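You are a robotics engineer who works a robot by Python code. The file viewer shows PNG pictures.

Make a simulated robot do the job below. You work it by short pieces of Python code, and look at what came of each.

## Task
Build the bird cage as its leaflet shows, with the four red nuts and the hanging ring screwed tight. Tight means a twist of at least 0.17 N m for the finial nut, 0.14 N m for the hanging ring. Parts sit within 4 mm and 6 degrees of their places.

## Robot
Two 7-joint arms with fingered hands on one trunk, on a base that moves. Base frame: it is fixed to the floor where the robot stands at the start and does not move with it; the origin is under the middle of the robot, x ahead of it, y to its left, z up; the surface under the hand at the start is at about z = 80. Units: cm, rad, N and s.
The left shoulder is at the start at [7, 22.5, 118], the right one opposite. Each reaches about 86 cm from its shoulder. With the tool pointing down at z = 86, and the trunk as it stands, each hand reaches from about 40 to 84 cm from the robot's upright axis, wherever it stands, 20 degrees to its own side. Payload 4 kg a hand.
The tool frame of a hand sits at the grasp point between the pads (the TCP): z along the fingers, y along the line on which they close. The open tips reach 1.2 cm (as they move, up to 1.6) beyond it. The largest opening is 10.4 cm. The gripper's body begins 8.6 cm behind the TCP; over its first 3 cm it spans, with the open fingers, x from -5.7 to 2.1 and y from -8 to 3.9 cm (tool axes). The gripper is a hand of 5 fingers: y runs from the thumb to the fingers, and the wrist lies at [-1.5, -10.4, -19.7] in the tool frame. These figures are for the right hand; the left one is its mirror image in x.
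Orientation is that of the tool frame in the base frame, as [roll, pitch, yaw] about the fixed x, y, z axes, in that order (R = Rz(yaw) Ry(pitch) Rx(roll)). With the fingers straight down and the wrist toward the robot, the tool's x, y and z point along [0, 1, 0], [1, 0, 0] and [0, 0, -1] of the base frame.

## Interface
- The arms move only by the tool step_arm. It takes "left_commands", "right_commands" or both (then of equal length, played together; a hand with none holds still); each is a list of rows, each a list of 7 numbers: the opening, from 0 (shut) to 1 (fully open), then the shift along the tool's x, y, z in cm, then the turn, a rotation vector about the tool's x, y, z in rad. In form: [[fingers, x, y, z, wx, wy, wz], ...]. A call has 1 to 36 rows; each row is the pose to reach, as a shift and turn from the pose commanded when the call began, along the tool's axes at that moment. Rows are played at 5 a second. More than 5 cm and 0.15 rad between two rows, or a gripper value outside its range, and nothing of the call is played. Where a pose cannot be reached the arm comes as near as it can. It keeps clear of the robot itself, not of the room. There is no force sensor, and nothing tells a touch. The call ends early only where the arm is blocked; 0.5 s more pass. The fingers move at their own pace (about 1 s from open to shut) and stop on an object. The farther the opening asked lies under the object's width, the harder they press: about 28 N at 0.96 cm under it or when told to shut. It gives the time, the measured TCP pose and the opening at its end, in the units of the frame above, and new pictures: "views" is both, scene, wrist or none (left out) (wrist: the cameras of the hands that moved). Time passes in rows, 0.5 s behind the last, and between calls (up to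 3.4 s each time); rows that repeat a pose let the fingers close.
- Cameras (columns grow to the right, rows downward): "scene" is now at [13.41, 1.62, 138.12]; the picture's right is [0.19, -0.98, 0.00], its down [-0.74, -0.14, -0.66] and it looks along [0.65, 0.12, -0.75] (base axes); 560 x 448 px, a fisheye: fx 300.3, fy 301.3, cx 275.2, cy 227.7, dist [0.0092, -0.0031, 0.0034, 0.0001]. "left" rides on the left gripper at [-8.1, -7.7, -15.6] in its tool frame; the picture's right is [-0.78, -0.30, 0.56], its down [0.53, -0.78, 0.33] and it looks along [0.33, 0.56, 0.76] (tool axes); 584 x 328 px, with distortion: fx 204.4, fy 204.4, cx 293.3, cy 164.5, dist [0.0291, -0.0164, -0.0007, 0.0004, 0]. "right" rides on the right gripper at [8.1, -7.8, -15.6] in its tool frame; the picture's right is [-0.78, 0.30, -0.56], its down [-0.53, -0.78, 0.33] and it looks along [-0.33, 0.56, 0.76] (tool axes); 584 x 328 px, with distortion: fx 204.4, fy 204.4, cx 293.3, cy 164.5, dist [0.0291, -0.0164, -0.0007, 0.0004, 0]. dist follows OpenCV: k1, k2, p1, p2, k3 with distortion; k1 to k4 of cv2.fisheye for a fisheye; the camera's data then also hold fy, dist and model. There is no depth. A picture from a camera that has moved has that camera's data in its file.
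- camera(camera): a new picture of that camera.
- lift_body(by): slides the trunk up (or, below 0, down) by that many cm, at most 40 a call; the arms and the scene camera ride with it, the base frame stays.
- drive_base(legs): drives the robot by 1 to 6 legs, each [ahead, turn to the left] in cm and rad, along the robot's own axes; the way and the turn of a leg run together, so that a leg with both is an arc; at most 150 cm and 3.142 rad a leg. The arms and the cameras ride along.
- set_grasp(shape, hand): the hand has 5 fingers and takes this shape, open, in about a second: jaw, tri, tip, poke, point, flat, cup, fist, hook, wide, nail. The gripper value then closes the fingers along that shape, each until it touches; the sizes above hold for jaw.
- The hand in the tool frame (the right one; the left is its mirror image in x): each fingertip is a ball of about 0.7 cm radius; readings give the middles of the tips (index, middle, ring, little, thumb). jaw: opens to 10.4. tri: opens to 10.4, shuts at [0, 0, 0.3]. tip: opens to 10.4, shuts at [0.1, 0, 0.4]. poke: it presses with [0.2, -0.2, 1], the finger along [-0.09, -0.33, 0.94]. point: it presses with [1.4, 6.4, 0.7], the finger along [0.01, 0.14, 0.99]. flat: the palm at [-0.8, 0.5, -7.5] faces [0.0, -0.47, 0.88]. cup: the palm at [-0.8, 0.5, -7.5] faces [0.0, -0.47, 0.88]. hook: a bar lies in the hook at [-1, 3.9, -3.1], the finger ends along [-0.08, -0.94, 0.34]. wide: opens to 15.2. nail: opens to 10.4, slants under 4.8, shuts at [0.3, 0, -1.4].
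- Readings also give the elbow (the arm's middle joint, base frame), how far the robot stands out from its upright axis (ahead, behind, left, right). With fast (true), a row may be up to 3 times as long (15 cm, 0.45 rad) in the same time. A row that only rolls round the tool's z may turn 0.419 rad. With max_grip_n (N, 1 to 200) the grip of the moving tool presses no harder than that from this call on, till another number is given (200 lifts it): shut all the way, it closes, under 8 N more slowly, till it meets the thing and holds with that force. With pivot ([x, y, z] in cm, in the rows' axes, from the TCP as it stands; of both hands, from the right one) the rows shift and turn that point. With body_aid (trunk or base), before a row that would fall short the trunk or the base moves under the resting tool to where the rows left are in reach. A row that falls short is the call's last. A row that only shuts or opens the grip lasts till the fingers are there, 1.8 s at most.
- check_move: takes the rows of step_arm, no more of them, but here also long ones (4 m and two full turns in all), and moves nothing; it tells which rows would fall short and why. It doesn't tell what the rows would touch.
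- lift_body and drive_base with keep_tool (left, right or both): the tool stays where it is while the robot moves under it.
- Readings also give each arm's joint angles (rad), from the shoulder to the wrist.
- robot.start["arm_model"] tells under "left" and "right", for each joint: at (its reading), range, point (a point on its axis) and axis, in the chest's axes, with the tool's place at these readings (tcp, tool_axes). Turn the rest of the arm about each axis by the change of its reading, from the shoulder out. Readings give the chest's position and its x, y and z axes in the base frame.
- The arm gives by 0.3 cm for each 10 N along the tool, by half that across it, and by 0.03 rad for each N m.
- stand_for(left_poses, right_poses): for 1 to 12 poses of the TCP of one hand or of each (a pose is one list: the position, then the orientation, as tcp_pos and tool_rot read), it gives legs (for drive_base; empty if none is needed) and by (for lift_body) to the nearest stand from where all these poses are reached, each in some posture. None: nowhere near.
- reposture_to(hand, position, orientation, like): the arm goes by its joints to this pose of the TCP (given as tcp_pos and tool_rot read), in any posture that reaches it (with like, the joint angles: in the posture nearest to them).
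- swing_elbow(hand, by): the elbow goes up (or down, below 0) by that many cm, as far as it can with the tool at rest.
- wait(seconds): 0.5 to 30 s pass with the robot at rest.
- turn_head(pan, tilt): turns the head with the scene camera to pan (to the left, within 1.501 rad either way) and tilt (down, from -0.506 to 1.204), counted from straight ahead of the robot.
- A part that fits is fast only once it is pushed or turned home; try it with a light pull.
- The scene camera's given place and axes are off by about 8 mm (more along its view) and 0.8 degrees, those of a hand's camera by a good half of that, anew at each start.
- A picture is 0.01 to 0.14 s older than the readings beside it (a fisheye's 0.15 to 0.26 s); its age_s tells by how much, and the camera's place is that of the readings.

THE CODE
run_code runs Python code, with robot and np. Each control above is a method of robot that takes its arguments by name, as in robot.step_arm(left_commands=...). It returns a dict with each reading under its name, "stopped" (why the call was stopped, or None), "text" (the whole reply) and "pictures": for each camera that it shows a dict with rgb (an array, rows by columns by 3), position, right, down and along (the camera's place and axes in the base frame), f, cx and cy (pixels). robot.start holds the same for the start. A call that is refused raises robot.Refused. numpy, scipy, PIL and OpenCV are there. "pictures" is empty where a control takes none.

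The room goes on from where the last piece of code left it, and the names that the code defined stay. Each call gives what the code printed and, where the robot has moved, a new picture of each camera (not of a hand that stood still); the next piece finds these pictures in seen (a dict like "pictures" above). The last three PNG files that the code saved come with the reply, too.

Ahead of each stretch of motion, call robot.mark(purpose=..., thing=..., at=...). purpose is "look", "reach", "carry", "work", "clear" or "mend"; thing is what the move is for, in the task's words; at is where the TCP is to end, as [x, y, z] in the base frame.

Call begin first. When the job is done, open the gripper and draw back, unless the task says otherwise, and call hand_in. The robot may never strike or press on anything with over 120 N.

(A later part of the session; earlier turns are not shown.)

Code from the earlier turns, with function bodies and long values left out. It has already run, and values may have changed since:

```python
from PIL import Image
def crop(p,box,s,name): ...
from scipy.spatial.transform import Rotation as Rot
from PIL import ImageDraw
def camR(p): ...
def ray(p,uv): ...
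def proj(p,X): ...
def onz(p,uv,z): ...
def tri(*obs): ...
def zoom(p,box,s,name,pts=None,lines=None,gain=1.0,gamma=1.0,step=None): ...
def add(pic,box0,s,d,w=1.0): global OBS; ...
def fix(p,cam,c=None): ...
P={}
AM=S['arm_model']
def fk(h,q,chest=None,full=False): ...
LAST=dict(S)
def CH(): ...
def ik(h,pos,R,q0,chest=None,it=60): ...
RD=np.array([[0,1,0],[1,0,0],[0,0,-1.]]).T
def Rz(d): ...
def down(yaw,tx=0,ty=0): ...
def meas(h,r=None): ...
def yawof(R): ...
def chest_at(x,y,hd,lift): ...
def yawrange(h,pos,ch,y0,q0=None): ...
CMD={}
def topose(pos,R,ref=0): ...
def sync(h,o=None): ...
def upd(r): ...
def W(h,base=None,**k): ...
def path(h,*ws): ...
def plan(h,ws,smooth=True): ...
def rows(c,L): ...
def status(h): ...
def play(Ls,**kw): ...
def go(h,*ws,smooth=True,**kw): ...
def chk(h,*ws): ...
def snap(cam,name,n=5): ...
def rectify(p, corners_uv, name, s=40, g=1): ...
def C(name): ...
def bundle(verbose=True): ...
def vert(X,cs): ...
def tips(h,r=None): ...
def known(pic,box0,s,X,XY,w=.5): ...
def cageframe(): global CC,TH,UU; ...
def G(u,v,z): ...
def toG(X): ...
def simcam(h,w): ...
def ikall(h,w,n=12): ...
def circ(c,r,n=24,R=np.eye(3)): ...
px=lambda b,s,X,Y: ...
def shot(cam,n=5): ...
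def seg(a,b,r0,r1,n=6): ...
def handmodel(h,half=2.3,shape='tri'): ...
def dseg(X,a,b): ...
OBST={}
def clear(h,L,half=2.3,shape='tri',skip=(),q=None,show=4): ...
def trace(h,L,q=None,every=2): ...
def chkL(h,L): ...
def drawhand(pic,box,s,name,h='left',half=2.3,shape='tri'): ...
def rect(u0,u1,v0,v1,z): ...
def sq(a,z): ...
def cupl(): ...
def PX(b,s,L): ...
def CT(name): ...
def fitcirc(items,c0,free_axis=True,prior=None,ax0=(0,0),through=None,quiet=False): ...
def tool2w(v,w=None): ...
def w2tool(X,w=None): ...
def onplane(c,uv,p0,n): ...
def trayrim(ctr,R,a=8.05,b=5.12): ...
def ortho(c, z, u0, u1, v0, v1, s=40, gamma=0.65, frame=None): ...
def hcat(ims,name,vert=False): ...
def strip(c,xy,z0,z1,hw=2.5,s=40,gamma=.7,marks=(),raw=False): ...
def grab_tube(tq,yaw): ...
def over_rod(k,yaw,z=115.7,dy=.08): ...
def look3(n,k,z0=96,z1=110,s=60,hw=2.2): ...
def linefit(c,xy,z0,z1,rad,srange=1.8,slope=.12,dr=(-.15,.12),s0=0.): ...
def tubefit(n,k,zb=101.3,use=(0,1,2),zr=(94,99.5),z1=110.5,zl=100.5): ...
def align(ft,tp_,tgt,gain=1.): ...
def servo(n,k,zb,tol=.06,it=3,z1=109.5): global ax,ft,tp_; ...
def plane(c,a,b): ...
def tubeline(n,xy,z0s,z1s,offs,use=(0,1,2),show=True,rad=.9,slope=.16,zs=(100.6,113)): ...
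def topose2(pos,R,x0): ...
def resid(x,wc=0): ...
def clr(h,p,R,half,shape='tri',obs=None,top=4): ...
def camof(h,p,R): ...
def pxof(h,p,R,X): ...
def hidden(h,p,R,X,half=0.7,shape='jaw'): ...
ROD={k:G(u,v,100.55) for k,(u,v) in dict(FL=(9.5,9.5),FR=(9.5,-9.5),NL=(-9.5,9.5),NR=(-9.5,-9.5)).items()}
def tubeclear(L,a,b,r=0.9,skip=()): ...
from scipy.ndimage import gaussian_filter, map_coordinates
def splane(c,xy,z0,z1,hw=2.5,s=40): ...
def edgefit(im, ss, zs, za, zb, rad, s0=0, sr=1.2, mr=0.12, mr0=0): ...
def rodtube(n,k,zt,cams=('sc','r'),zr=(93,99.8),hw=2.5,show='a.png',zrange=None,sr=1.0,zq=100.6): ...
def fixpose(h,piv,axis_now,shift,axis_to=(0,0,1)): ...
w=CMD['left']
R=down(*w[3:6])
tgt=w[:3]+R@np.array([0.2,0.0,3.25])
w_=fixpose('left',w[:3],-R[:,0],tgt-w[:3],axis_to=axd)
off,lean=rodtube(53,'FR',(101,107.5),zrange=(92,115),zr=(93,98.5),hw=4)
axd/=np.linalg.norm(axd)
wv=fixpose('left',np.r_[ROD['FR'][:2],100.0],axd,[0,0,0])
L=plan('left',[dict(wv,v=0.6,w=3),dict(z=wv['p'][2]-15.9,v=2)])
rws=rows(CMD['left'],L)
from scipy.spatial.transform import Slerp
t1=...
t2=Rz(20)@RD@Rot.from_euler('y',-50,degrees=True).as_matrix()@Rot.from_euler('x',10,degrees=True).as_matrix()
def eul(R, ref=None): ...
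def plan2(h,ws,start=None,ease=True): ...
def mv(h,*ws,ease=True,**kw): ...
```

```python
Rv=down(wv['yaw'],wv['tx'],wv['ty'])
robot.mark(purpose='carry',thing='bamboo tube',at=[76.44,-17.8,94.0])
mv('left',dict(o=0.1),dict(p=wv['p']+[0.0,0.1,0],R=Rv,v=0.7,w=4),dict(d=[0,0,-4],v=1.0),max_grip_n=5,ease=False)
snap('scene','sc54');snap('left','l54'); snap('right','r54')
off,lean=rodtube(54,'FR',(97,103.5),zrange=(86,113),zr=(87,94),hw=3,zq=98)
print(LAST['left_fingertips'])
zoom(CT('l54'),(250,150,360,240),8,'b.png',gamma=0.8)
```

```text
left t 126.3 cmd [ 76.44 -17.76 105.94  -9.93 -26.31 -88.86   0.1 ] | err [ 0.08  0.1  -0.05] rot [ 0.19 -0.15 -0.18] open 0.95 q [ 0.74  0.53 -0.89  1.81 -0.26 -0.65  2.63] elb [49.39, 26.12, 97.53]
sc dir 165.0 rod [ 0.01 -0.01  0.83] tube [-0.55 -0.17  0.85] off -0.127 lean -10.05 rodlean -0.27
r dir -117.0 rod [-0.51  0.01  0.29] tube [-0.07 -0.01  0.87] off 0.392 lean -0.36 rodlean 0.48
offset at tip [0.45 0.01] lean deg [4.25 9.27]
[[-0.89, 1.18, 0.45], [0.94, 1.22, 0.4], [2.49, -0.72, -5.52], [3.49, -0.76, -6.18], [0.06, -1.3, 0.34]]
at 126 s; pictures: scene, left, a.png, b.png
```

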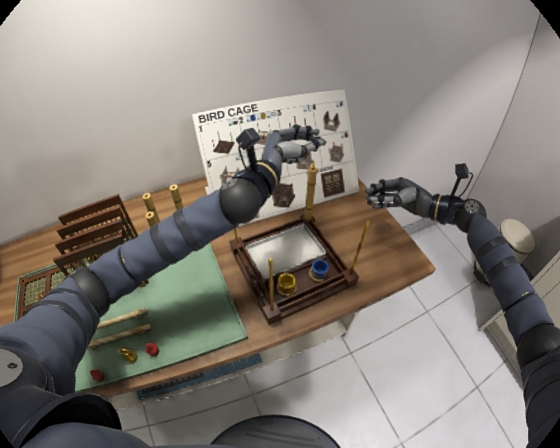

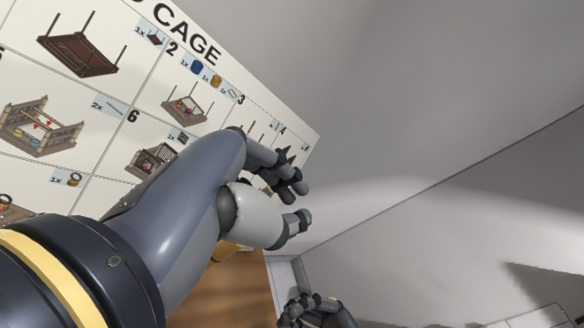

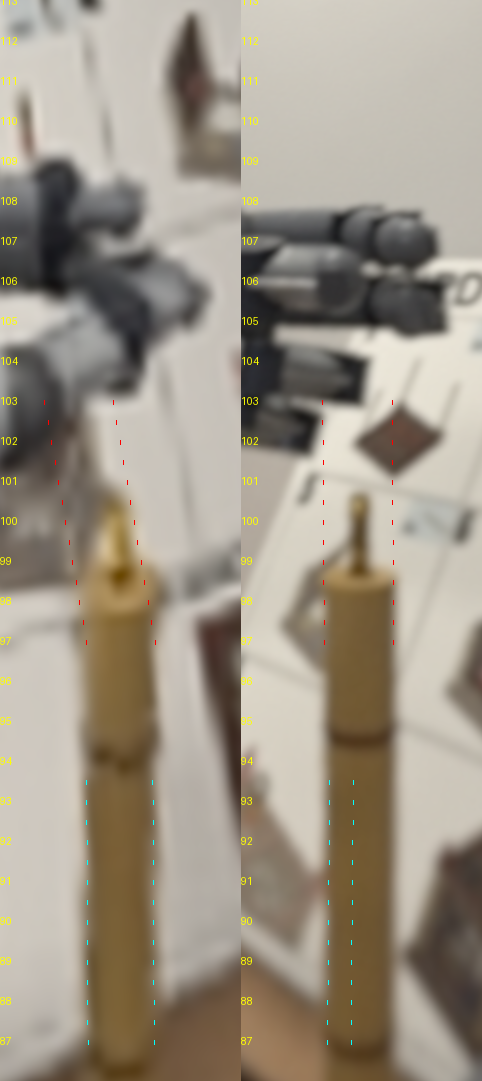

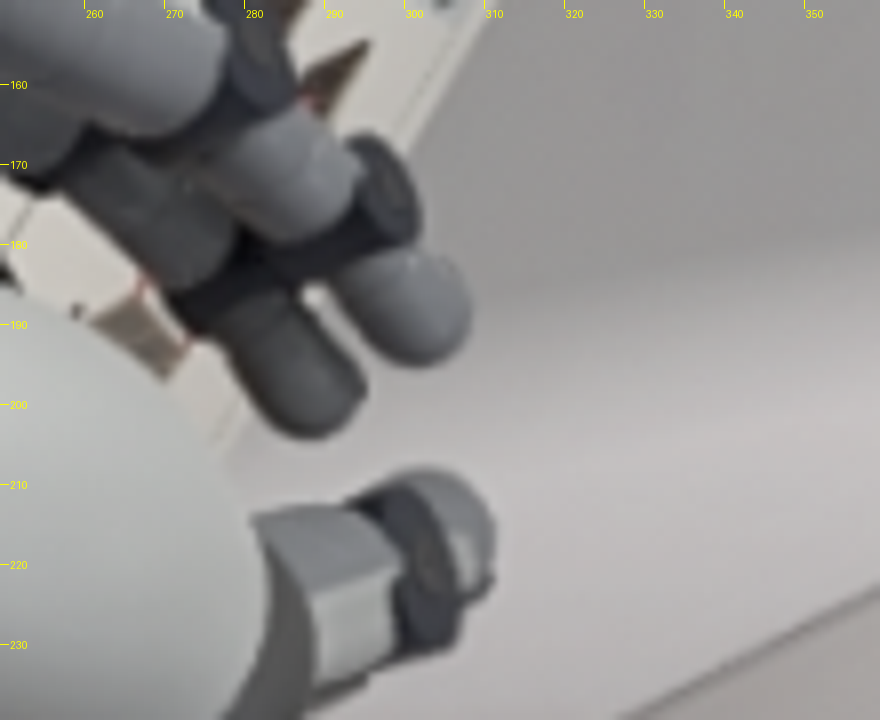

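```python
print(AM['left'].keys() if isinstance(AM['left'],dict) else type(AM['left']))
try:
    for j in AM['left']['joints']: print(j['range'])
except Exception as e: print(AM['left'])
a,b,_=OBST['rodFR']; OBST['rodFR']=(a,b,0.35); OBST['onFR']=(a,np.r_[a[:2],97.8],1.0)
TP={k:np.array(P[k][:2]) for k in ('tNL','tFR','tFL')}
print({k:toG(np.r_[v,90]) for k,v in TP.items()})
ql=np.array(LAST['left_joint angles'])
def bestq(h,p,R,n=10,seed=0,q0=None):
    rng=np.random.default_rng(seed); out=[]
    base=np.array(LAST[h+'_joint angles']) if q0 is None else q0
    for i in range(n):
        q,e,er,mg=ik(h,p,R,base+(rng.normal(0,0.7,7) if i else 0))
        if e<0.05 and er<0.01: out.append((mg,q))
    return out
for k in TP:
    for yaw in (65,80,95,105,115):
        for ty in (-90,-75):
            p=np.r_[TP[k],92.5];R=down(yaw,0,ty)
            obs={kk:v for kk,v in OBST.items() if kk!='tube'+k[1:] and not (k!='tNL' and kk=='tubeNL') and not (k=='tFL' and kk=='tubeFR')}
            o=bestq('left',p,R,4)
            print(k,yaw,ty,clr('left',p,R,1.6,obs=obs,top=2),[(round(float(m),2),q.round(2).tolist()) for m,q in o[:1]])
```

```text
dict_keys(['at', 'range', 'point', 'axis', 'slides', 'tcp', 'tool_axes'])
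{'at': [0.90478, 0.98192, -0.30281, 2.02999, 1.05453, -1.81567, 0.56217], 'range': [[-1.15192, 2.96706], [-0.40143, 2.56563], [-2.56563, 2.56563], [0.03491, 2.51327], [-2.86234, 2.86234], [-2.00713, 2.00713], [-3.00197, 3.00197]], 'point': [[6.98, 15.49, 0.01], [6.98, 22.49, 0.01], [11.3, 30.72, -3.38], [22.96, 49.6, -10.11], [29.49, 45.81, -3.38], [40.24, 34.91, 11.12], [43.55, 34.91, 6.73]], 'axis': [[0.0, -1.0, -0.0001], [0.6177, -0.0001, 0.7864], [-0.4368, -0.8316, 0.3429], [0.4401, -0.53, -0.7249], [-0.5097, 0.5171, -0.6876], [-0.4256, -0.8461, -0.3208], [-0.6018, -0.0001, 0.7986]], 'slides': [False, False, False, False, False, False, False], 'tcp': [50.68, 33.41, -8.61], 'tool_axes': [[-0.0001, 1.0, 0.0], [1.0, 0.0001, 0.0], [0.0, 0.0, -1.0]]}
{'tNL': array([14.29, 26.24, 90.  ]), 'tFR': array([20.62, 19.59, 90.  ]), 'tFL': array([20.79, 26.06, 90.  ])}
tNL 65 -90 [(-1.89, 'w1', [-0.5, 2.0, -8.5]), (0.04, 'w2', [2.8, 3.0, -4.5])] [(0.23, [-0.3, -0.17, 0.3, 2.12, -0.73, -0.26, 2.22])]
tNL 65 -75 [(-1.76, 'w1', [1.8, 2.0, -8.5]), (0.05, 'w2', [0.9, 3.1, -3.5])] [(0.26, [-0.31, 0.11, 0.14, 2.25, -0.57, -0.76, 2.1])]
tNL 80 -90 [(-0.84, 'w1', [-1.1, 2.7, -6.5]), (0.86, 'w2', [-0.9, 3.1, -3.5])] [(0.18, [-0.27, -0.01, 0.02, 2.07, -1.34, -0.78, 2.82])]
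tNL 80 -75 [(-0.93, 'w1', [0.8, 2.7, -6.5]), (0.91, 'w2', [0.9, 3.1, -3.5])] [(0.31, [-0.22, 0.04, -0.01, 2.2, -0.97, -1.01, 2.32])]
tNL 95 -90 [(0.54, 'w1', [2.8, 2.8, -6.2]), (1.99, 'w2', [-0.9, 2.6, -2.2])] [(0.12, [-0.13, 0.05, -0.16, 1.96, -1.45, -1.22, 2.88])]
tNL 95 -75 [(0.3, 'w1', [4.6, 3.0, -4.5]), (2.04, 'w2', [-0.9, 3.1, -3.5])] [(0.38, [-0.09, -0.02, -0.11, 2.08, -1.23, -1.29, 2.46])]
tNL 105 -90 [(1.32, 'w1', [-1.0, 2.9, -5.0]), (2.5, 'w2', [-0.9, 2.6, -2.2])] [(0.11, [-0.03, 0.01, -0.2, 1.85, -1.52, -1.42, 2.89])]
tNL 105 -75 [(1.28, 'w1', [4.6, 3.0, -4.5]), (2.47, 'w2', [-0.9, 2.6, -2.2])] [(0.33, [0.01, -0.07, -0.14, 1.97, -1.36, -1.45, 2.52])]
tNL 115 -90 [(1.99, 'w1', [-0.9, 3.1, -3.5]), (2.77, 'rodNL', [1.5, -10.4, -19.7])] [(0.1, [0.07, -0.04, -0.2, 1.73, -1.6, -1.58, 2.9])]
tNL 115 -75 [(2.02, 'w1', [0.9, 3.1, -3.5]), (2.84, 'w2', [-0.9, 2.1, -0.9])] [(0.28, [0.11, -0.12, -0.13, 1.85, -1.47, -1.59, 2.58])]
tFR 65 -90 [(-0.32, 'tubeFL', [2.8, 3.0, -4.5]), (3.42, 'w2', [-0.5, 2.0, -8.5])] [(0.24, [-0.04, -0.16, 0.26, 1.89, -0.89, -0.32, 2.29])]
tFR 65 -75 [(-0.24, 'tubeFL', [-1.0, 2.9, -5.0]), (3.05, 'w2', [4.1, 2.0, -8.5])] [(0.51, [-0.03, 0.11, 0.05, 2.01, -0.63, -0.81, 2.1])]
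tFR 80 -90 [(0.69, 'tubeFL', [-0.9, 3.1, -3.5]), (4.61, 'w2', [-0.5, 2.0, -8.5])] [(0.2, [0.01, 0.0, -0.04, 1.81, -1.34, -0.84, 2.81])]
tFR 80 -75 [(0.67, 'tubeFL', [-0.9, 3.1, -3.5]), (4.5, 'w2', [4.1, 2.0, -8.5])] [(0.43, [0.06, 0.03, -0.06, 1.93, -0.99, -1.05, 2.34])]
tFR 95 -90 [(1.82, 'tubeFL', [-0.9, 3.1, -3.5]), (4.41, 'rodFL', [0.0, -6.0, -10.0])] [(0.1, [0.14, 0.03, -0.19, 1.66, -1.44, -1.24, 2.9])]
tFR 95 -75 [(1.65, 'tubeFL', [-0.9, 3.1, -3.5]), (4.32, 'rodFL', [0.0, -6.0, -10.0])] [(0.37, [0.18, -0.03, -0.13, 1.78, -1.23, -1.31, 2.51])]
tFR 105 -90 [(2.35, 'rodFL', [1.5, -6.5, -14.3]), (2.38, 'tubeFL', [-0.9, 2.6, -2.2])] [(0.06, [0.24, -0.01, -0.22, 1.53, -1.5, -1.44, 2.94])]
tFR 105 -75 [(2.27, 'tubeFL', [-0.9, 2.6, -2.2]), (2.28, 'rodFL', [1.5, -6.5, -14.3])] [(0.32, [0.27, -0.08, -0.14, 1.65, -1.35, -1.46, 2.59])]
tFR 115 -90 [(-0.26, 'rodFL', [1.5, -6.5, -14.3]), (2.81, 'tubeFL', [-0.9, 2.1, -0.9])] [(0.02, [0.35, -0.07, -0.2, 1.37, -1.57, -1.6, 2.99])]
tFR 115 -75 [(-0.33, 'rodFL', [1.5, -6.5, -14.3]), (2.73, 'tubeFL', [-0.9, 2.1, -0.9])] [(0.26, [0.38, -0.14, -0.12, 1.49, -1.45, -1.6, 2.67])]
tFL 65 -90 [(-1.93, 'w2', [-0.3, 0.5, -9.3]), (-1.91, 'w1', [3.3, -4.0, -11.7])] [(0.33, [-0.12, -0.07, 0.36, 1.96, -0.56, -0.28, 2.08])]
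tFL 65 -75 [(-2.04, 'w2', [1.8, 0.5, -9.3]), (-1.74, 'w1', [3.3, -4.0, -11.7])] [(0.43, [-0.14, 0.17, 0.2, 2.08, -0.44, -0.74, 2.02])]
tFL 80 -90 [(-1.83, 'w2', [-0.5, 2.0, -8.5]), (-0.27, 'w3', [-1.0, 2.9, -5.0])] [(0.3, [-0.09, -0.08, 0.19, 1.92, -1.26, -0.61, 2.7])]
tFL 80 -75 [(-1.94, 'w2', [1.8, 2.0, -8.5]), (-0.34, 'w3', [4.6, 3.0, -4.5])] [(0.46, [-0.05, 0.05, 0.1, 2.04, -0.86, -0.94, 2.25])]
tFL 95 -90 [(0.31, 'w2', [-0.5, 2.0, -8.5]), (0.87, 'w3', [-0.9, 3.1, -3.5])] [(0.14, [0.01, 0.04, -0.04, 1.8, -1.4, -1.1, 2.86])]
tFL 95 -75 [(0.33, 'w2', [4.6, 2.8, -6.2]), (0.99, 'w3', [0.9, 3.1, -3.5])] [(0.4, [0.06, 0.0, -0.0, 1.92, -1.15, -1.2, 2.43])]
tFL 105 -90 [(1.46, 'w3', [-0.9, 3.1, -3.5]), (1.52, 'w2', [-1.1, 2.7, -6.5])] [(0.1, [0.11, 0.03, -0.1, 1.69, -1.47, -1.32, 2.9])]
tFL 105 -75 [(1.46, 'w2', [4.6, 2.8, -6.2]), (1.58, 'w3', [-0.9, 3.1, -3.5])] [(0.36, [0.15, -0.04, -0.03, 1.81, -1.29, -1.37, 2.52])]
tFL 115 -90 [(2.2, 'w3', [-0.9, 3.1, -3.5]), (2.58, 'w2', [-1.0, 2.9, -5.0])] [(0.07, [0.22, -0.01, -0.11, 1.56, -1.54, -1.5, 2.93])]
tFL 115 -75 [(2.19, 'w3', [-0.9, 3.1, -3.5]), (2.39, 'w2', [4.6, 3.0, -4.5])] [(0.31, [0.26, -0.09, -0.03, 1.68, -1.41, -1.51, 2.6])]
at 126 s; pictures: none, as the robot has not moved
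```

```python
def simpath(h,L,q=None):
    q=np.array(LAST[h+'_joint angles']) if q is None else q; worst=0; mgm=9; jump=0
    for w in L:
        qn,e,er,mg=ik(h,w[:3],down(*w[3:6]),q); worst=max(worst,e+er*10); mgm=min(mgm,mg); jump=max(jump,np.abs(qn-q).max()); q=qn
    return round(worst,2),round(float(mgm),2),round(float(jump),2),q
for yaw in (-125,-107,-60,-20,20,45):
    L1=plan2('left',[dict(p=[75,-8,110],yaw=min(yaw,0)*0.3,tx=0,ty=-50),dict(p=np.r_[TP['tFR'],103],yaw=yaw,tx=0,ty=0),dict(z=94.3)])
    r1=simpath('left',L1); out=[yaw,len(L1),r1[:3],r1[3].round(2).tolist()]
    print(*out)
    for k in ('FL','NL','NR'):
        L2=plan2('left',[dict(z=112),dict(p=np.r_[ROD[k][:2],116.5]),dict(z=97.7)],start=L1[-1])
        r2=simpath('left',L2[:-6],r1[3]); r3=simpath('left',L2[-6:],r2[3])
        camaz=np.degrees(np.arctan2(*(down(yaw)@np.array([-8.1,-7.7,0]))[1::-1])); d=np.array(C('sc54')['position'])-ROD[k]
        print('    ',k,r2[:3],r2[3].round(2).tolist(),r3[:3],'sep',round((camaz-np.degrees(np.arctan2(d[1],d[0]))+180)%360-180))
```

```text
-125 27 (np.float64(0.0), 0.18, 0.81) [1.36, 0.77, -1.27, 0.87, 1.99, -1.73, -1.74]
     FL (np.float64(0.0), 0.07, 0.09) [1.72, 0.67, -1.29, 1.17, 2.18, -1.76, -1.18] (np.float64(0.0), 0.28, 0.06) sep -84
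     NL (np.float64(0.0), 0.08, 0.15) [1.62, 0.72, -1.11, 1.86, 2.16, -1.51, -0.6] (np.float64(0.0), 0.51, 0.07) sep -74
     NR (np.float64(0.0), 0.08, 0.1) [1.67, 0.17, -1.18, 1.19, 1.98, -1.53, -0.76] (np.float64(0.0), 0.52, 0.06) sep -48
-107 25 (np.float64(0.0), 0.36, 0.81) [1.25, 0.88, -1.1, 1.07, 1.93, -1.56, -1.41]
     FL (np.float64(0.0), 0.26, 0.08) [1.67, 0.76, -1.21, 1.33, 2.06, -1.61, -0.86] (np.float64(0.0), 0.44, 0.07) sep -66
     NL (np.float64(0.0), 0.26, 0.14) [1.64, 0.79, -1.11, 1.98, 2.02, -1.4, -0.28] (np.float64(0.0), 0.39, 0.08) sep -56
     NR (np.float64(0.0), 0.26, 0.08) [1.67, 0.25, -1.19, 1.37, 1.84, -1.38, -0.39] (np.float64(0.0), 0.65, 0.06) sep -30
-60 20 (np.float64(0.0), 0.66, 0.8) [1.02, 1.1, -0.94, 1.54, 1.59, -1.1, -0.44]
     FL (np.float64(0.0), 0.62, 0.1) [1.71, 0.93, -1.26, 1.72, 1.67, -1.33, 0.09] (np.float64(0.0), 0.67, 0.08) sep -19
     NL (np.float64(0.0), 0.28, 0.11) [1.91, 0.86, -1.32, 2.23, 1.64, -1.32, 0.72] (np.float64(0.0), 0.12, 0.12) sep -9
     NR (np.float64(0.0), 0.63, 0.1) [1.84, 0.31, -1.41, 1.66, 1.46, -1.27, 0.67] (np.float64(0.0), 0.72, 0.08) sep 17
-20 17 (np.float64(0.0), 0.62, 0.79) [1.15, 1.16, -1.17, 1.79, 1.05, -1.07, 0.64]
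     FL (np.float64(0.0), 0.55, 0.11) [1.92, 0.88, -1.51, 1.87, 1.36, -1.45, 0.96] (np.float64(0.0), 0.51, 0.1) sep 21
     NL (np.float64(0.0), 0.24, 0.11) [2.21, 0.67, -1.59, 2.27, 1.55, -1.53, 1.56] (np.float64(0.0), 0.07, 0.12) sep 31
     NR (np.float64(0.0), 0.54, 0.11) [2.07, 0.16, -1.64, 1.64, 1.42, -1.47, 1.45] (np.float64(0.0), 0.55, 0.09) sep 57
20 17 (np.float64(0.0), 0.48, 0.79) [1.4, 1.03, -1.48, 1.82, 0.83, -1.47, 1.49]
     FL (np.float64(0.0), 0.32, 0.1) [2.16, 0.66, -1.83, 1.8, 1.4, -1.68, 1.69] (np.float64(0.0), 0.34, 0.09) sep 61
     NL (np.float64(0.0), 0.28, 0.1) [2.43, 0.4, -1.83, 2.12, 1.8, -1.68, 2.2] (np.float64(0.0), 0.25, 0.11) sep 71
     NR (np.float64(0.0), 0.3, 0.1) [2.21, -0.08, -1.83, 1.39, 1.68, -1.7, 1.99] (np.float64(0.0), 0.31, 0.08) sep 97
45 19 (np.float64(0.0), 0.3, 0.79) [1.57, 0.89, -1.7, 1.7, 0.95, -1.67, 1.92]
     FL (np.float64(0.0), 0.21, 0.09) [2.25, 0.49, -2.0, 1.65, 1.59, -1.79, 2.05] (np.float64(0.0), 0.24, 0.08) sep 86
     NL (np.float64(0.0), 0.19, 0.1) [2.51, 0.25, -1.97, 1.97, 2.02, -1.73, 2.5] (np.float64(0.0), 0.14, 0.1) sep 96
     NR (np.float64(0.0), 0.13, 0.09) [2.22, -0.23, -1.92, 1.13, 1.86, -1.87, 2.24] (np.float64(0.0), 0.16, 0.08) sep 122
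at 126 s; pictures: none, as the robot has not moved
```

```python
L1=plan2('left',[dict(p=[76,-8,108.5],yaw=15,tx=0,ty=-62,o=0.2,v=3,w=8),dict(p=[77,8,105],ty=-15,o=0.33,v=4,w=9),dict(p=np.r_[TP['tFR']-[0.13,0],99.5],ty=0,v=3)])
trace('left',L1,every=1); clear('left',L1,1.7,'tri')
print(robot.check_move(left_commands=rows(CMD['left'],L1))['text'])
print(LAST['left_joint angles'], fk('left',np.array(LAST['left_joint angles']))[0],LAST['left_tcp_pos'])
```

```text
0 [ 76.32 -15.05 106.65  13.08] [ 0.79  0.64 -0.89  1.89 -0.01 -0.74  2.45] 0.0 [50.13 29.06 99.92]
1 [ 76.2  -12.35 107.36  14.51] [ 0.86  0.73 -0.9   1.96  0.21 -0.83  2.29] 0.0 [ 50.74  31.57 102.7 ]
2 [ 76.1   -9.64 107.96  14.9 ] [ 0.94  0.82 -0.91  2.    0.41 -0.92  2.15] 0.0 [ 51.05  33.63 105.42]
3 [ 76.12  -6.86 108.05  14.99] [ 1.02  0.89 -0.92  2.01  0.58 -1.01  2.02] 0.0 [ 51.09  35.22 107.78]
4 [ 76.25  -4.02 107.63  15.  ] [ 1.09  0.94 -0.94  2.    0.71 -1.1   1.89] 0.0 [ 50.99  36.36 109.67]
5 [ 76.43  -1.15 107.    15.  ] [ 1.15  0.97 -0.97  1.99  0.81 -1.2   1.76] 0.0 [ 50.91  37.09 111.18]
6 [ 76.61   1.71 106.38  15.  ] [ 1.21  0.99 -1.    1.96  0.88 -1.3   1.65] 0.0 [ 50.9   37.52 112.45]
7 [ 76.79   4.58 105.75  15.  ] [ 1.27  1.   -1.04  1.93  0.92 -1.4   1.54] 0.0 [ 50.96  37.73 113.54]
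8 [ 76.94   7.25 104.83  15.  ] [ 1.31  1.01 -1.08  1.9   0.93 -1.48  1.45] 0.0 [ 50.98  37.88 114.32]
9 [ 77.06   9.6  103.4   15.  ] [ 1.33  1.02 -1.13  1.88  0.92 -1.52  1.38] 0.0 [ 50.88  38.07 114.7 ]
10 [ 77.15  11.62 101.46  15.  ] [ 1.34  1.03 -1.19  1.86  0.89 -1.54  1.34] 0.0 [ 50.69  38.32 114.74]
11 [77.23 13.62 99.5  15.  ] [ 1.34  1.04 -1.24  1.84  0.86 -1.56  1.3 ] 0.0 [ 50.55  38.48 114.68]
ik err 0.0 margin 0.45 q [ 1.34  1.04 -1.24  1.84  0.86 -1.56  1.3 ] elbow [ 50.55  38.48 114.68] [('tubeFR', 2.1, 11, (0.0, -2.0, 0.0)), ('rodFL', 4.3, 0, (3.0, -4.0, -12.0)), ('w1', 4.6, 1, 'arm'), ('rodFR', 5.0, 0, (1.0, 2.0, 0.0))]
every row is in reach
left fingertips at the last pose, as now bent (base frame): [[78.6, 13.1, 99.2], [78.1, 14.8, 99.2], [75.9, 15.9, 105.1], [75.5, 16.9, 105.8], [76.0, 13.3, 99.3]]
[0.737, 0.534, -0.892, 1.806, -0.258, -0.649, 2.635] [ 76.42 -17.75 106.06] [76.52, -17.66, 105.89]
at 126 s; pictures: scene
```

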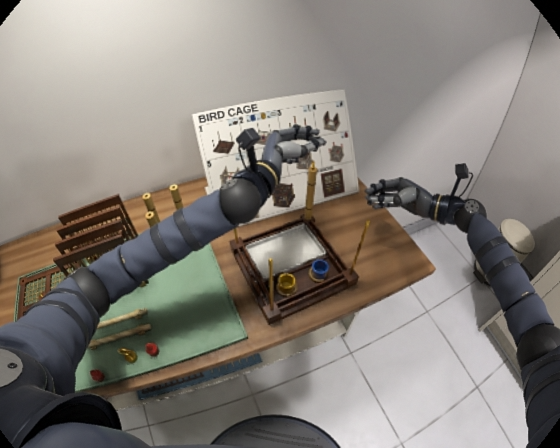

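```python
robot.mark(purpose='reach',thing='bamboo tube',at=[77.23,13.62,94.3])
play({'left':L1})
snap('scene','sc55');snap('left','l55')
c_=CT('l55')
for k in TP: print(k,TP[k],proj(c_,np.array([np.r_[TP[k],96.05]])).round(1))
u_=proj(c_,np.array([np.r_[TP['tFR'],96.05]]))[0]
zoom(c_,(int(u_[0])-45,int(u_[1])-45,int(u_[0])+45,int(u_[1])+45),10,'a.png')
print(u_)
```

```text
left t 129.2 cmd [77.23 13.62 99.5  15.   -0.    0.    0.33] | err [0.09 0.06 0.19] rot [ 0.33 -0.13 -0.15] open 3.31 q [ 1.39  1.05 -1.31  1.84  0.88 -1.53  1.31] elb [50.26, 38.32, 115.71]
tNL [69.17 17.78] [[287.6 301.7]]
tFR [77.36 13.62] [[313.9 208.3]]
tFL [75.36 19.78] [[269.4 237.1]]
[313.95 208.27]
at 129 s; pictures: scene, left, a.png
```

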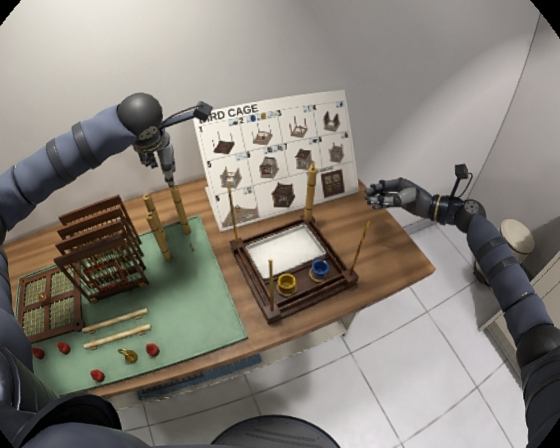

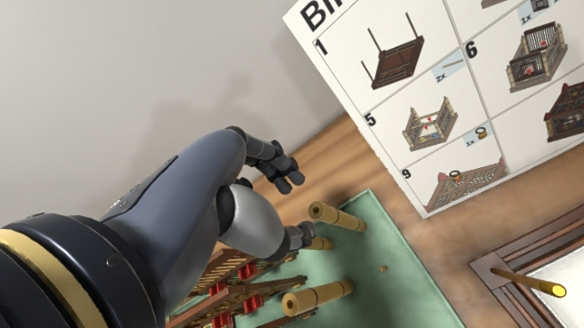

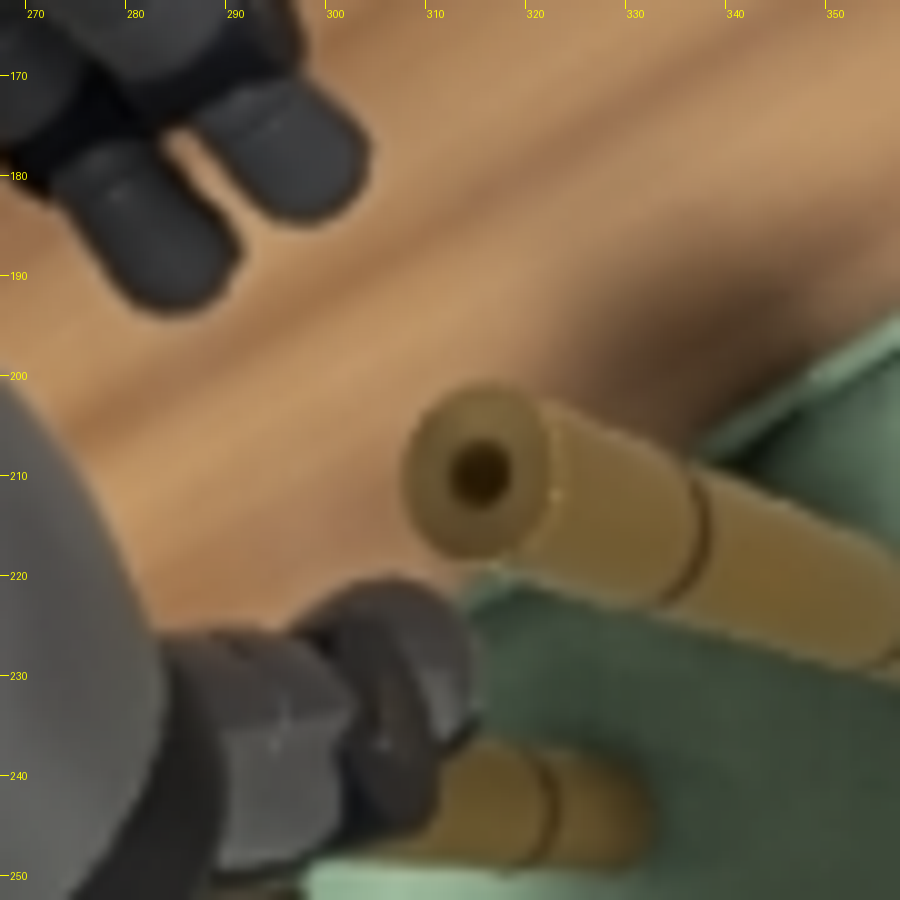

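```python
tq=onz(CT('l55'),px((268,163),10,480,473),95.9); print(tq)
R=down(15); pg=tq-R[:,1]*0.1; pg[2]=94.0
mv('left',dict(p=pg+[0,0,3],v=1.5),dict(p=pg,o=0.26,v=1.5),dict(o=0.085),max_grip_n=10,ease=False)
snap('left','l56'); print(LAST['left_fingertips'])
zoom(CT('l56'),(260,160,380,250),8,'a.png',gamma=0.8)
```

```text
[77.2  13.54 95.9 ]
left t 131.7 cmd [77.1  13.52 94.   15.   -0.    0.    0.09] | err [0.01 0.04 0.19] rot [ 0.22 -0.15 -0.15] open 1.34 q [ 1.33  1.05 -1.4   1.84  0.81 -1.43  1.39] elb [50.14, 38.79, 114.36]
[[-0.88, 1.41, 0.39], [0.88, 1.24, 0.45], [2.49, -0.73, -6.05], [3.54, -0.86, -6.64], [0.0, -1.23, 0.27]]
at 132 s; pictures: scene, left, a.png
```

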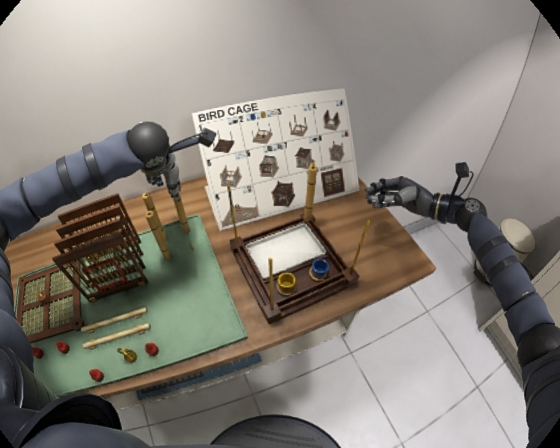

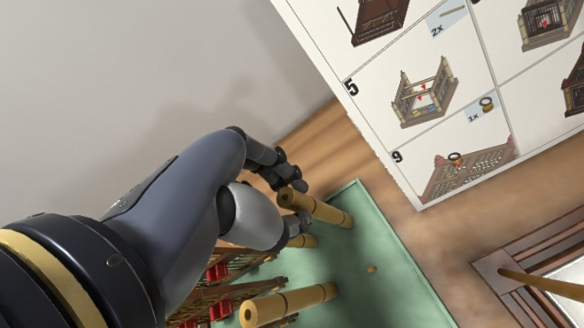

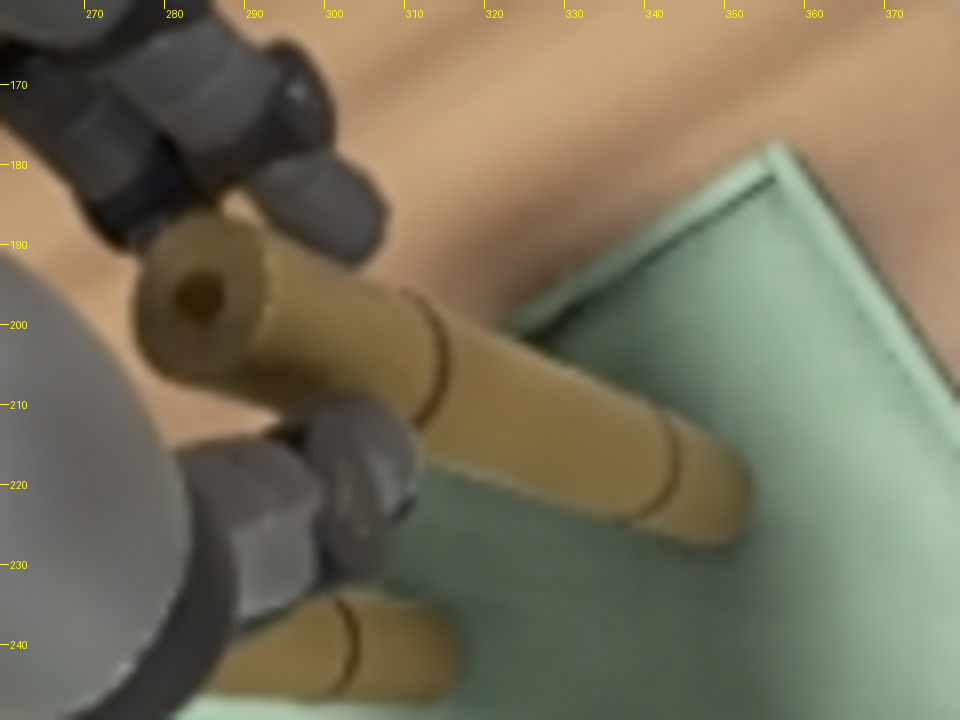

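```python
tg=np.r_[ROD['FL'][:2]-R[:2,1]*0.1,115.3]
L=plan2('left',[dict(d=[0,0,3],v=1.2),dict(p=[75,9,108],v=3.2),dict(p=[71.6,2.8,115.6],v=3),dict(p=tg,v=1.0)])
tubeclear(L,[0,0,-1.9],[0,0.1,13.25],skip=('tubeFR',)); clear('left',L,1.3,'tri',skip=('tubeFR',))
robot.mark(purpose='carry',thing='bamboo tube',at=list(map(float,tg)))
play({'left':L}); del OBST['tubeFR']
snap('scene','sc57');snap('left','l57'); snap('right','r57')
off,lean=rodtube(57,'FL',(103,112),cams=('sc','r','l'),zr=(88,97),zrange=(86,116),sr=1.5)
print(LAST['left_fingertips'])
zoom(CT('l57'),(260,160,400,260),7,'b.png',gamma=0.8)
```

```text
[('rodFL', (0.3, 12)), ('tubeFL', (4.5, 0)), ('leaf', (6.4, 4)), ('tubeNL', (7.1, 0)), ('w3', (11.4, 0))]
ik err 0.0 margin 0.18 q [ 2.01  0.7  -1.61  1.81  1.31 -1.78  1.58] elbow [ 53.93  29.11 129.32] [('tubeFL', 3.3, 0, (4.0, 1.0, -5.0)), ('tubeNL', 5.5, 0, (0.0, -3.0, -3.0)), ('w4', 7.3, 0, (5.0, 3.0, -4.0)), ('leaf', 7.5, 0, (-1.0, 2.0, -1.0))]
left t 134.8 cmd [ 70.14   0.37 115.3   15.    -0.     0.     0.09] | err [0.01 0.03 0.03] rot [ 0.33 -0.12 -0.03] open 1.18 q [ 1.94  0.7  -1.52  1.82  1.26 -1.83  1.57] elb [54.3, 28.94, 128.11]
sc dir -174.0 rod [0.03 0.02 0.3 ] tube [-0.01 -0.01  0.85] off -0.155 lean -0.27 rodlean 1.02
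r dir -98.0 rod [-0.03  0.    0.29] tube [0.04 0.01 0.89] off -0.055 lean 0.8 rodlean 0.21
l dir -119.0 rod [ 0.56 -0.03  0.26] tube [0.06 0.01 0.92] off -0.344 lean 0.53 rodlean -1.52
offset at tip [-0.14  0.19] lean deg [0.83 0.36]
[[-0.88, 1.41, 0.39], [0.93, 1.14, 0.41], [2.56, -0.43, -6.62], [3.73, -0.48, -7.12], [0.0, -1.23, 0.27]]
at 135 s; pictures: scene, left, a.png, b.png
```

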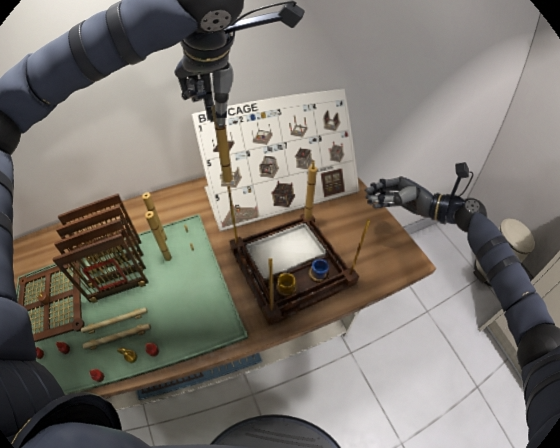

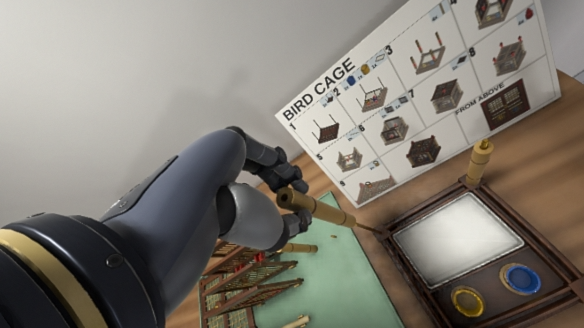

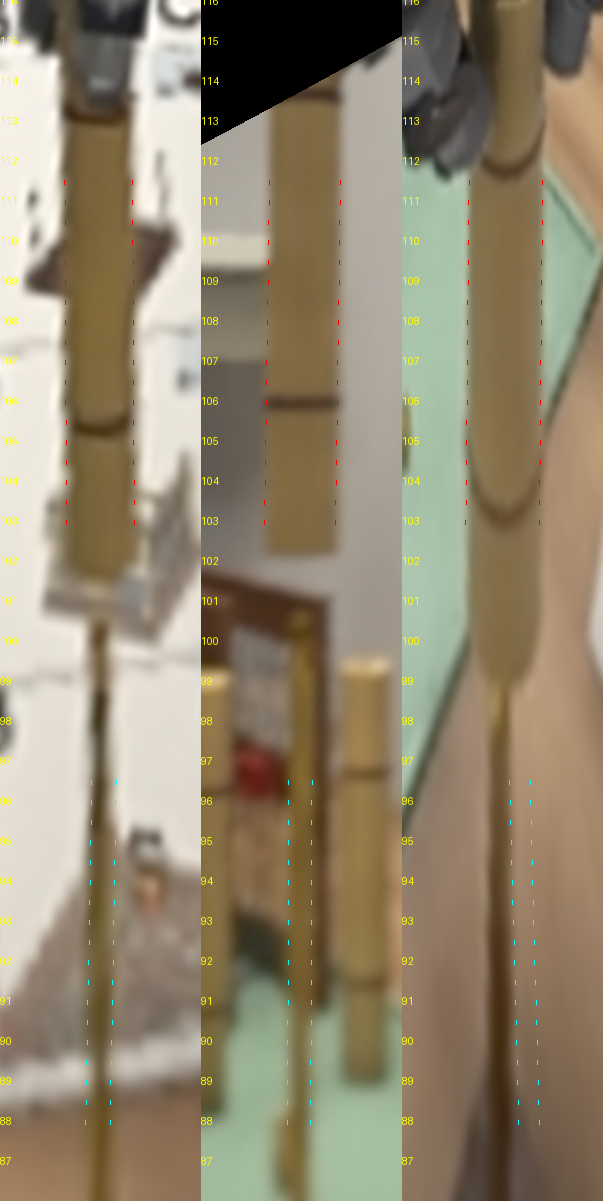

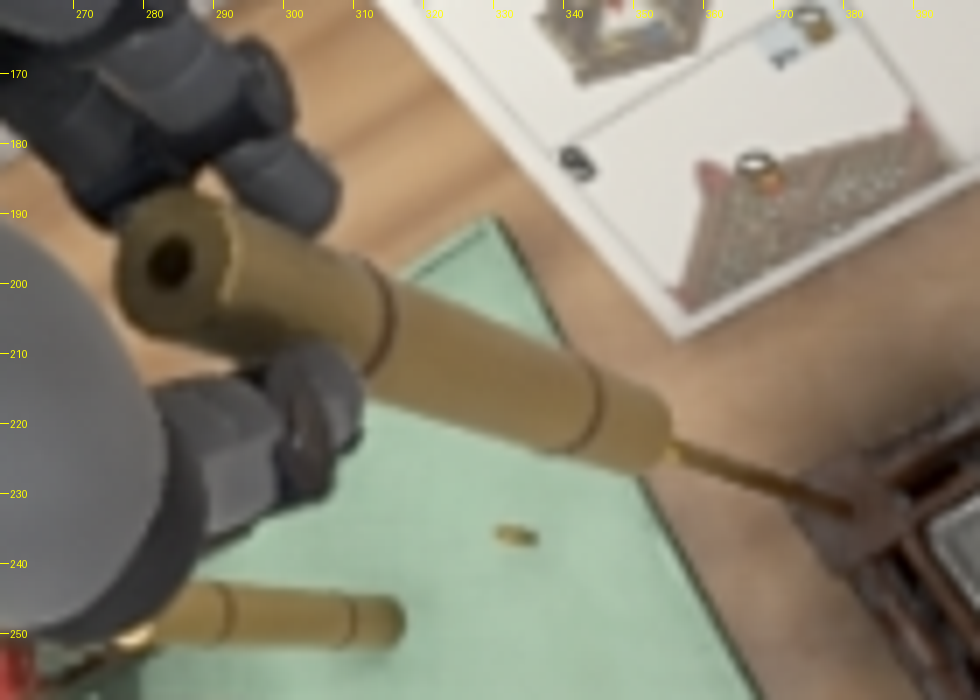

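```python
def segc(im,ss,zs,za,zb,rad,c0=0.0,win=0.3,step=1.0):
    out=[]; lin=(np.clip(im,0,255)/255)**1.0
    for z in np.arange(za,zb-step+1e-6,step):
        pr=gaussian_filter(lin[(zs>=z)&(zs<z+step)].mean(0),(1.0,0)); g=np.linalg.norm(np.gradient(pr,axis=0),axis=1); es=[]
        cc=c0(z+step/2) if callable(c0) else c0
        for sg in (-1,1):
            m=np.where(np.abs(ss-(cc+sg*rad))<win)[0]; i=m[g[m].argmax()]
            a,b,c=g[i-1],g[i],g[i+1]; den=a-2*b+c; dx=0.5*(a-c)/den if den<0 else 0
            es.append(ss[i]+np.clip(dx,-1,1)*(ss[1]-ss[0]))
        out.append((z+step/2,(es[0]+es[1])/2,(es[1]-es[0])/2))
    return np.array(out)
def rt2(n,k,spec,zq=100.6,hw=2.0,zrange=(88,113),verbose=True):
    xy=ROD[k][:2]; A=[];bo=[];bt=[];ws=[];ims=[]
    for cn,(zr,zt,wt) in spec.items():
        c=C(cn+str(n)); z0,z1=zrange
        im,ss,zs,e,d=splane(c,xy,min(z0,zr[0]),max(z1,zt[1]),hw)
        tu=edgefit(im,ss,zs,zt[0],zt[1],0.87,0,1.0,0.13)
        T=segc(im,ss,zs,zt[0],zt[1],0.87,lambda z:tu[0]+tu[1]*(z-tu[3]),0.25)
        # rod: darkest/most distinct line near 0
        pr=im[(zs>=zr[0])&(zs<=zr[1])].mean(0); dog=np.linalg.norm(gaussian_filter(pr,(6,0))-gaussian_filter(pr,(20,0)),axis=1); m=np.abs(ss)<0.45; r0=ss[m][dog[m].argmax()]
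        Rr=segc(im,ss,zs,zr[0],zr[1],0.24,r0,0.2)
        okT=np.abs(T[:,2]-np.median(T[:,2]))<0.045; okR=np.abs(Rr[:,2]-np.median(Rr[:,2]))<0.04
        b,a=np.polyfit(T[okT,0]-zq,T[okT,1],1); rc=np.median(Rr[okR,1])
        if verbose: print(cn,'az',round(np.degrees(np.arctan2(d[1],d[0]))),'off %.3f lean %.2f'%(a-rc,np.degrees(b)),'\n   rod',Rr[:,1].round(2),'r',Rr[:,2].round(2),'\n   tube',T[:,1].round(2),'r',T[:,2].round(2))
        A.append(e*wt);bo.append((a-rc)*wt);bt.append(b*wt)
        I=Image.fromarray((255*(np.clip(im,0,255)/255)**0.8).astype(np.uint8)); D=ImageDraw.Draw(I); zt_=zs[0]
        for Q,col in ((T[okT],'red'),(Rr[okR],'cyan')):
            for z,cc,r in Q:
                for sg in (-1,1): D.line([((cc+sg*r+hw)*40,(zt_-z)*40-3),((cc+sg*r+hw)*40,(zt_-z)*40+3)],fill=col)
        for z in range(int(zs[-1])+1,int(zt_)+1): D.text((0,(zt_-z)*40-5),str(z),fill='yellow')
        ims.append(I)
    A=np.array(A); off=np.linalg.lstsq(A,np.array(bo),rcond=None)[0]; lean=np.linalg.lstsq(A,np.array(bt),rcond=None)[0]
    print('offset at tip',off.round(3),'resid',(A@off-np.array(bo)).round(3),'lean deg',np.degrees(lean).round(2))
    O=Image.new('RGB',(sum(i.size[0] for i in ims),max(i.size[1] for i in ims))); x=0
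    for i in ims: O.paste(i,(x,0)); x+=i.size[0]
    O.save('a.png'); return off,lean
off,lean=rt2(57,'FL',{'sc':((95,100),(102.5,112.5),1),'r':((88,100),(102.5,112.5),1),'l':((89,98),(101,110),1)})
```

```text
sc az -174 off 0.065 lean -0.94 
   rod [ 0.04  0.   -0.03 -0.   -0.07] r [0.34 0.22 0.2  0.22 0.27] 
   tube [ 0.03  0.01  0.01 -0.04 -0.06 -0.04 -0.   -0.06 -0.08 -0.1 ] r [0.98 0.94 0.93 0.94 0.9  0.91 1.08 0.99 0.89 0.89]
r az -98 off -0.493 lean 0.44 
   rod [0.35 0.55 0.41 0.53 0.5  0.51 0.51 0.5  0.49 0.51 0.5  0.45] r [0.15 0.35 0.21 0.19 0.19 0.18 0.17 0.18 0.19 0.2  0.18 0.24] 
   tube [ 0.03  0.03 -0.02  0.05  0.07  0.08  0.07  0.09  0.09  0.09] r [0.88 0.89 0.95 0.9  0.88 0.87 0.89 0.89 0.89 0.89]
l az -119 off 0.109 lean 0.22 
   rod [-0.07 -0.08 -0.06 -0.08 -0.08 -0.07 -0.07 -0.06 -0.07] r [0.29 0.29 0.28 0.29 0.27 0.27 0.27 0.25 0.26] 
   tube [0.04 0.05 0.05 0.08 0.09 0.05 0.06 0.07 0.08] r [0.92 0.93 0.91 0.99 1.01 0.93 0.94 0.94 0.94]
offset at tip [-0.29 -0.19] resid [ 0.1   0.23 -0.27] lean deg [0.67 0.97]
at 135 s; pictures: a.png
```

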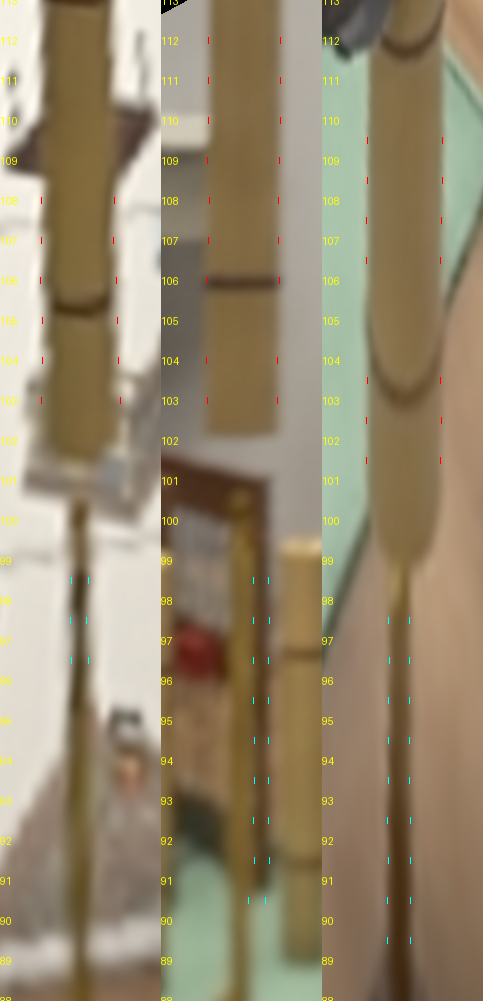

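```python
off=np.array([0.07,-0.06]); lean=np.radians([0.4,0.6])
w_=fixpose('left',np.r_[ROD['FL'][:2]+off,100.6],np.r_[lean,1],np.r_[-off,-1.2])
mv('left',dict(w_,v=0.5),dict(n=1))
snap('scene','sc58');snap('left','l58'); snap('right','r58')
off,lean=rt2(58,'FL',{'sc':((95,100),(101.5,111.5),1),'l':((88,97),(100,109),1)})
print(LAST['left_fingertips'])
_=rodtube(58,'FL',(102,111),cams=('sc','r'),zr=(90,100),zrange=(88,113),show='b.png')
```

```text
left t 135.9 cmd [ 69.97   0.28 114.1   15.    -0.54   0.48   0.09] | err [-0.01  0.07  0.08] rot [-0.02  0.22 -0.09] open 1.18 q [ 1.98  0.7  -1.59  1.84  1.28 -1.79  1.6 ] elb [54.5, 29.2, 128.61]
sc az -174 off 0.102 lean 0.23 
   rod [ 0.02 -0.02 -0.06 -0.03 -0.1 ] r [0.34 0.23 0.2  0.22 0.25] 
   tube [-0.01  0.13  0.14  0.07  0.12  0.07  0.1   0.09  0.06  0.07] r [0.96 0.9  0.95 0.97 0.95 0.95 0.94 1.13 1.11 0.94]
l az -120 off -0.001 lean 0.36 
   rod [-0.03 -0.12 -0.13 -0.13 -0.13 -0.13 -0.12 -0.13 -0.12] r [0.36 0.28 0.28 0.26 0.28 0.26 0.25 0.25 0.26] 
   tube [-0.13 -0.12 -0.12 -0.09 -0.21 -0.11 -0.09 -0.09 -0.07] r [0.93 0.92 0.89 0.98 0.88 0.93 0.92 0.93 0.93]
offset at tip [-0.06 -0.11] resid [0. 0.] lean deg [ 0.3 -0.2]
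[[-0.88, 1.41, 0.39], [0.93, 1.14, 0.41], [2.56, -0.43, -6.62], [3.73, -0.48, -7.12], [0.0, -1.23, 0.27]]
sc dir -174.0 rod [0.  0.  0.3] tube [ 0.11 -0.01  0.87] off 0.171 lean -0.59 rodlean 0.0
r dir -98.0 rod [-0.01  0.01  0.27] tube [-0.07  0.01  0.89] off -0.188 lean 0.74 rodlean 0.44
offset at tip [-0.22 -0.19] lean deg [0.84 0.68]
at 136 s; pictures: scene, left, a.png, b.png
```

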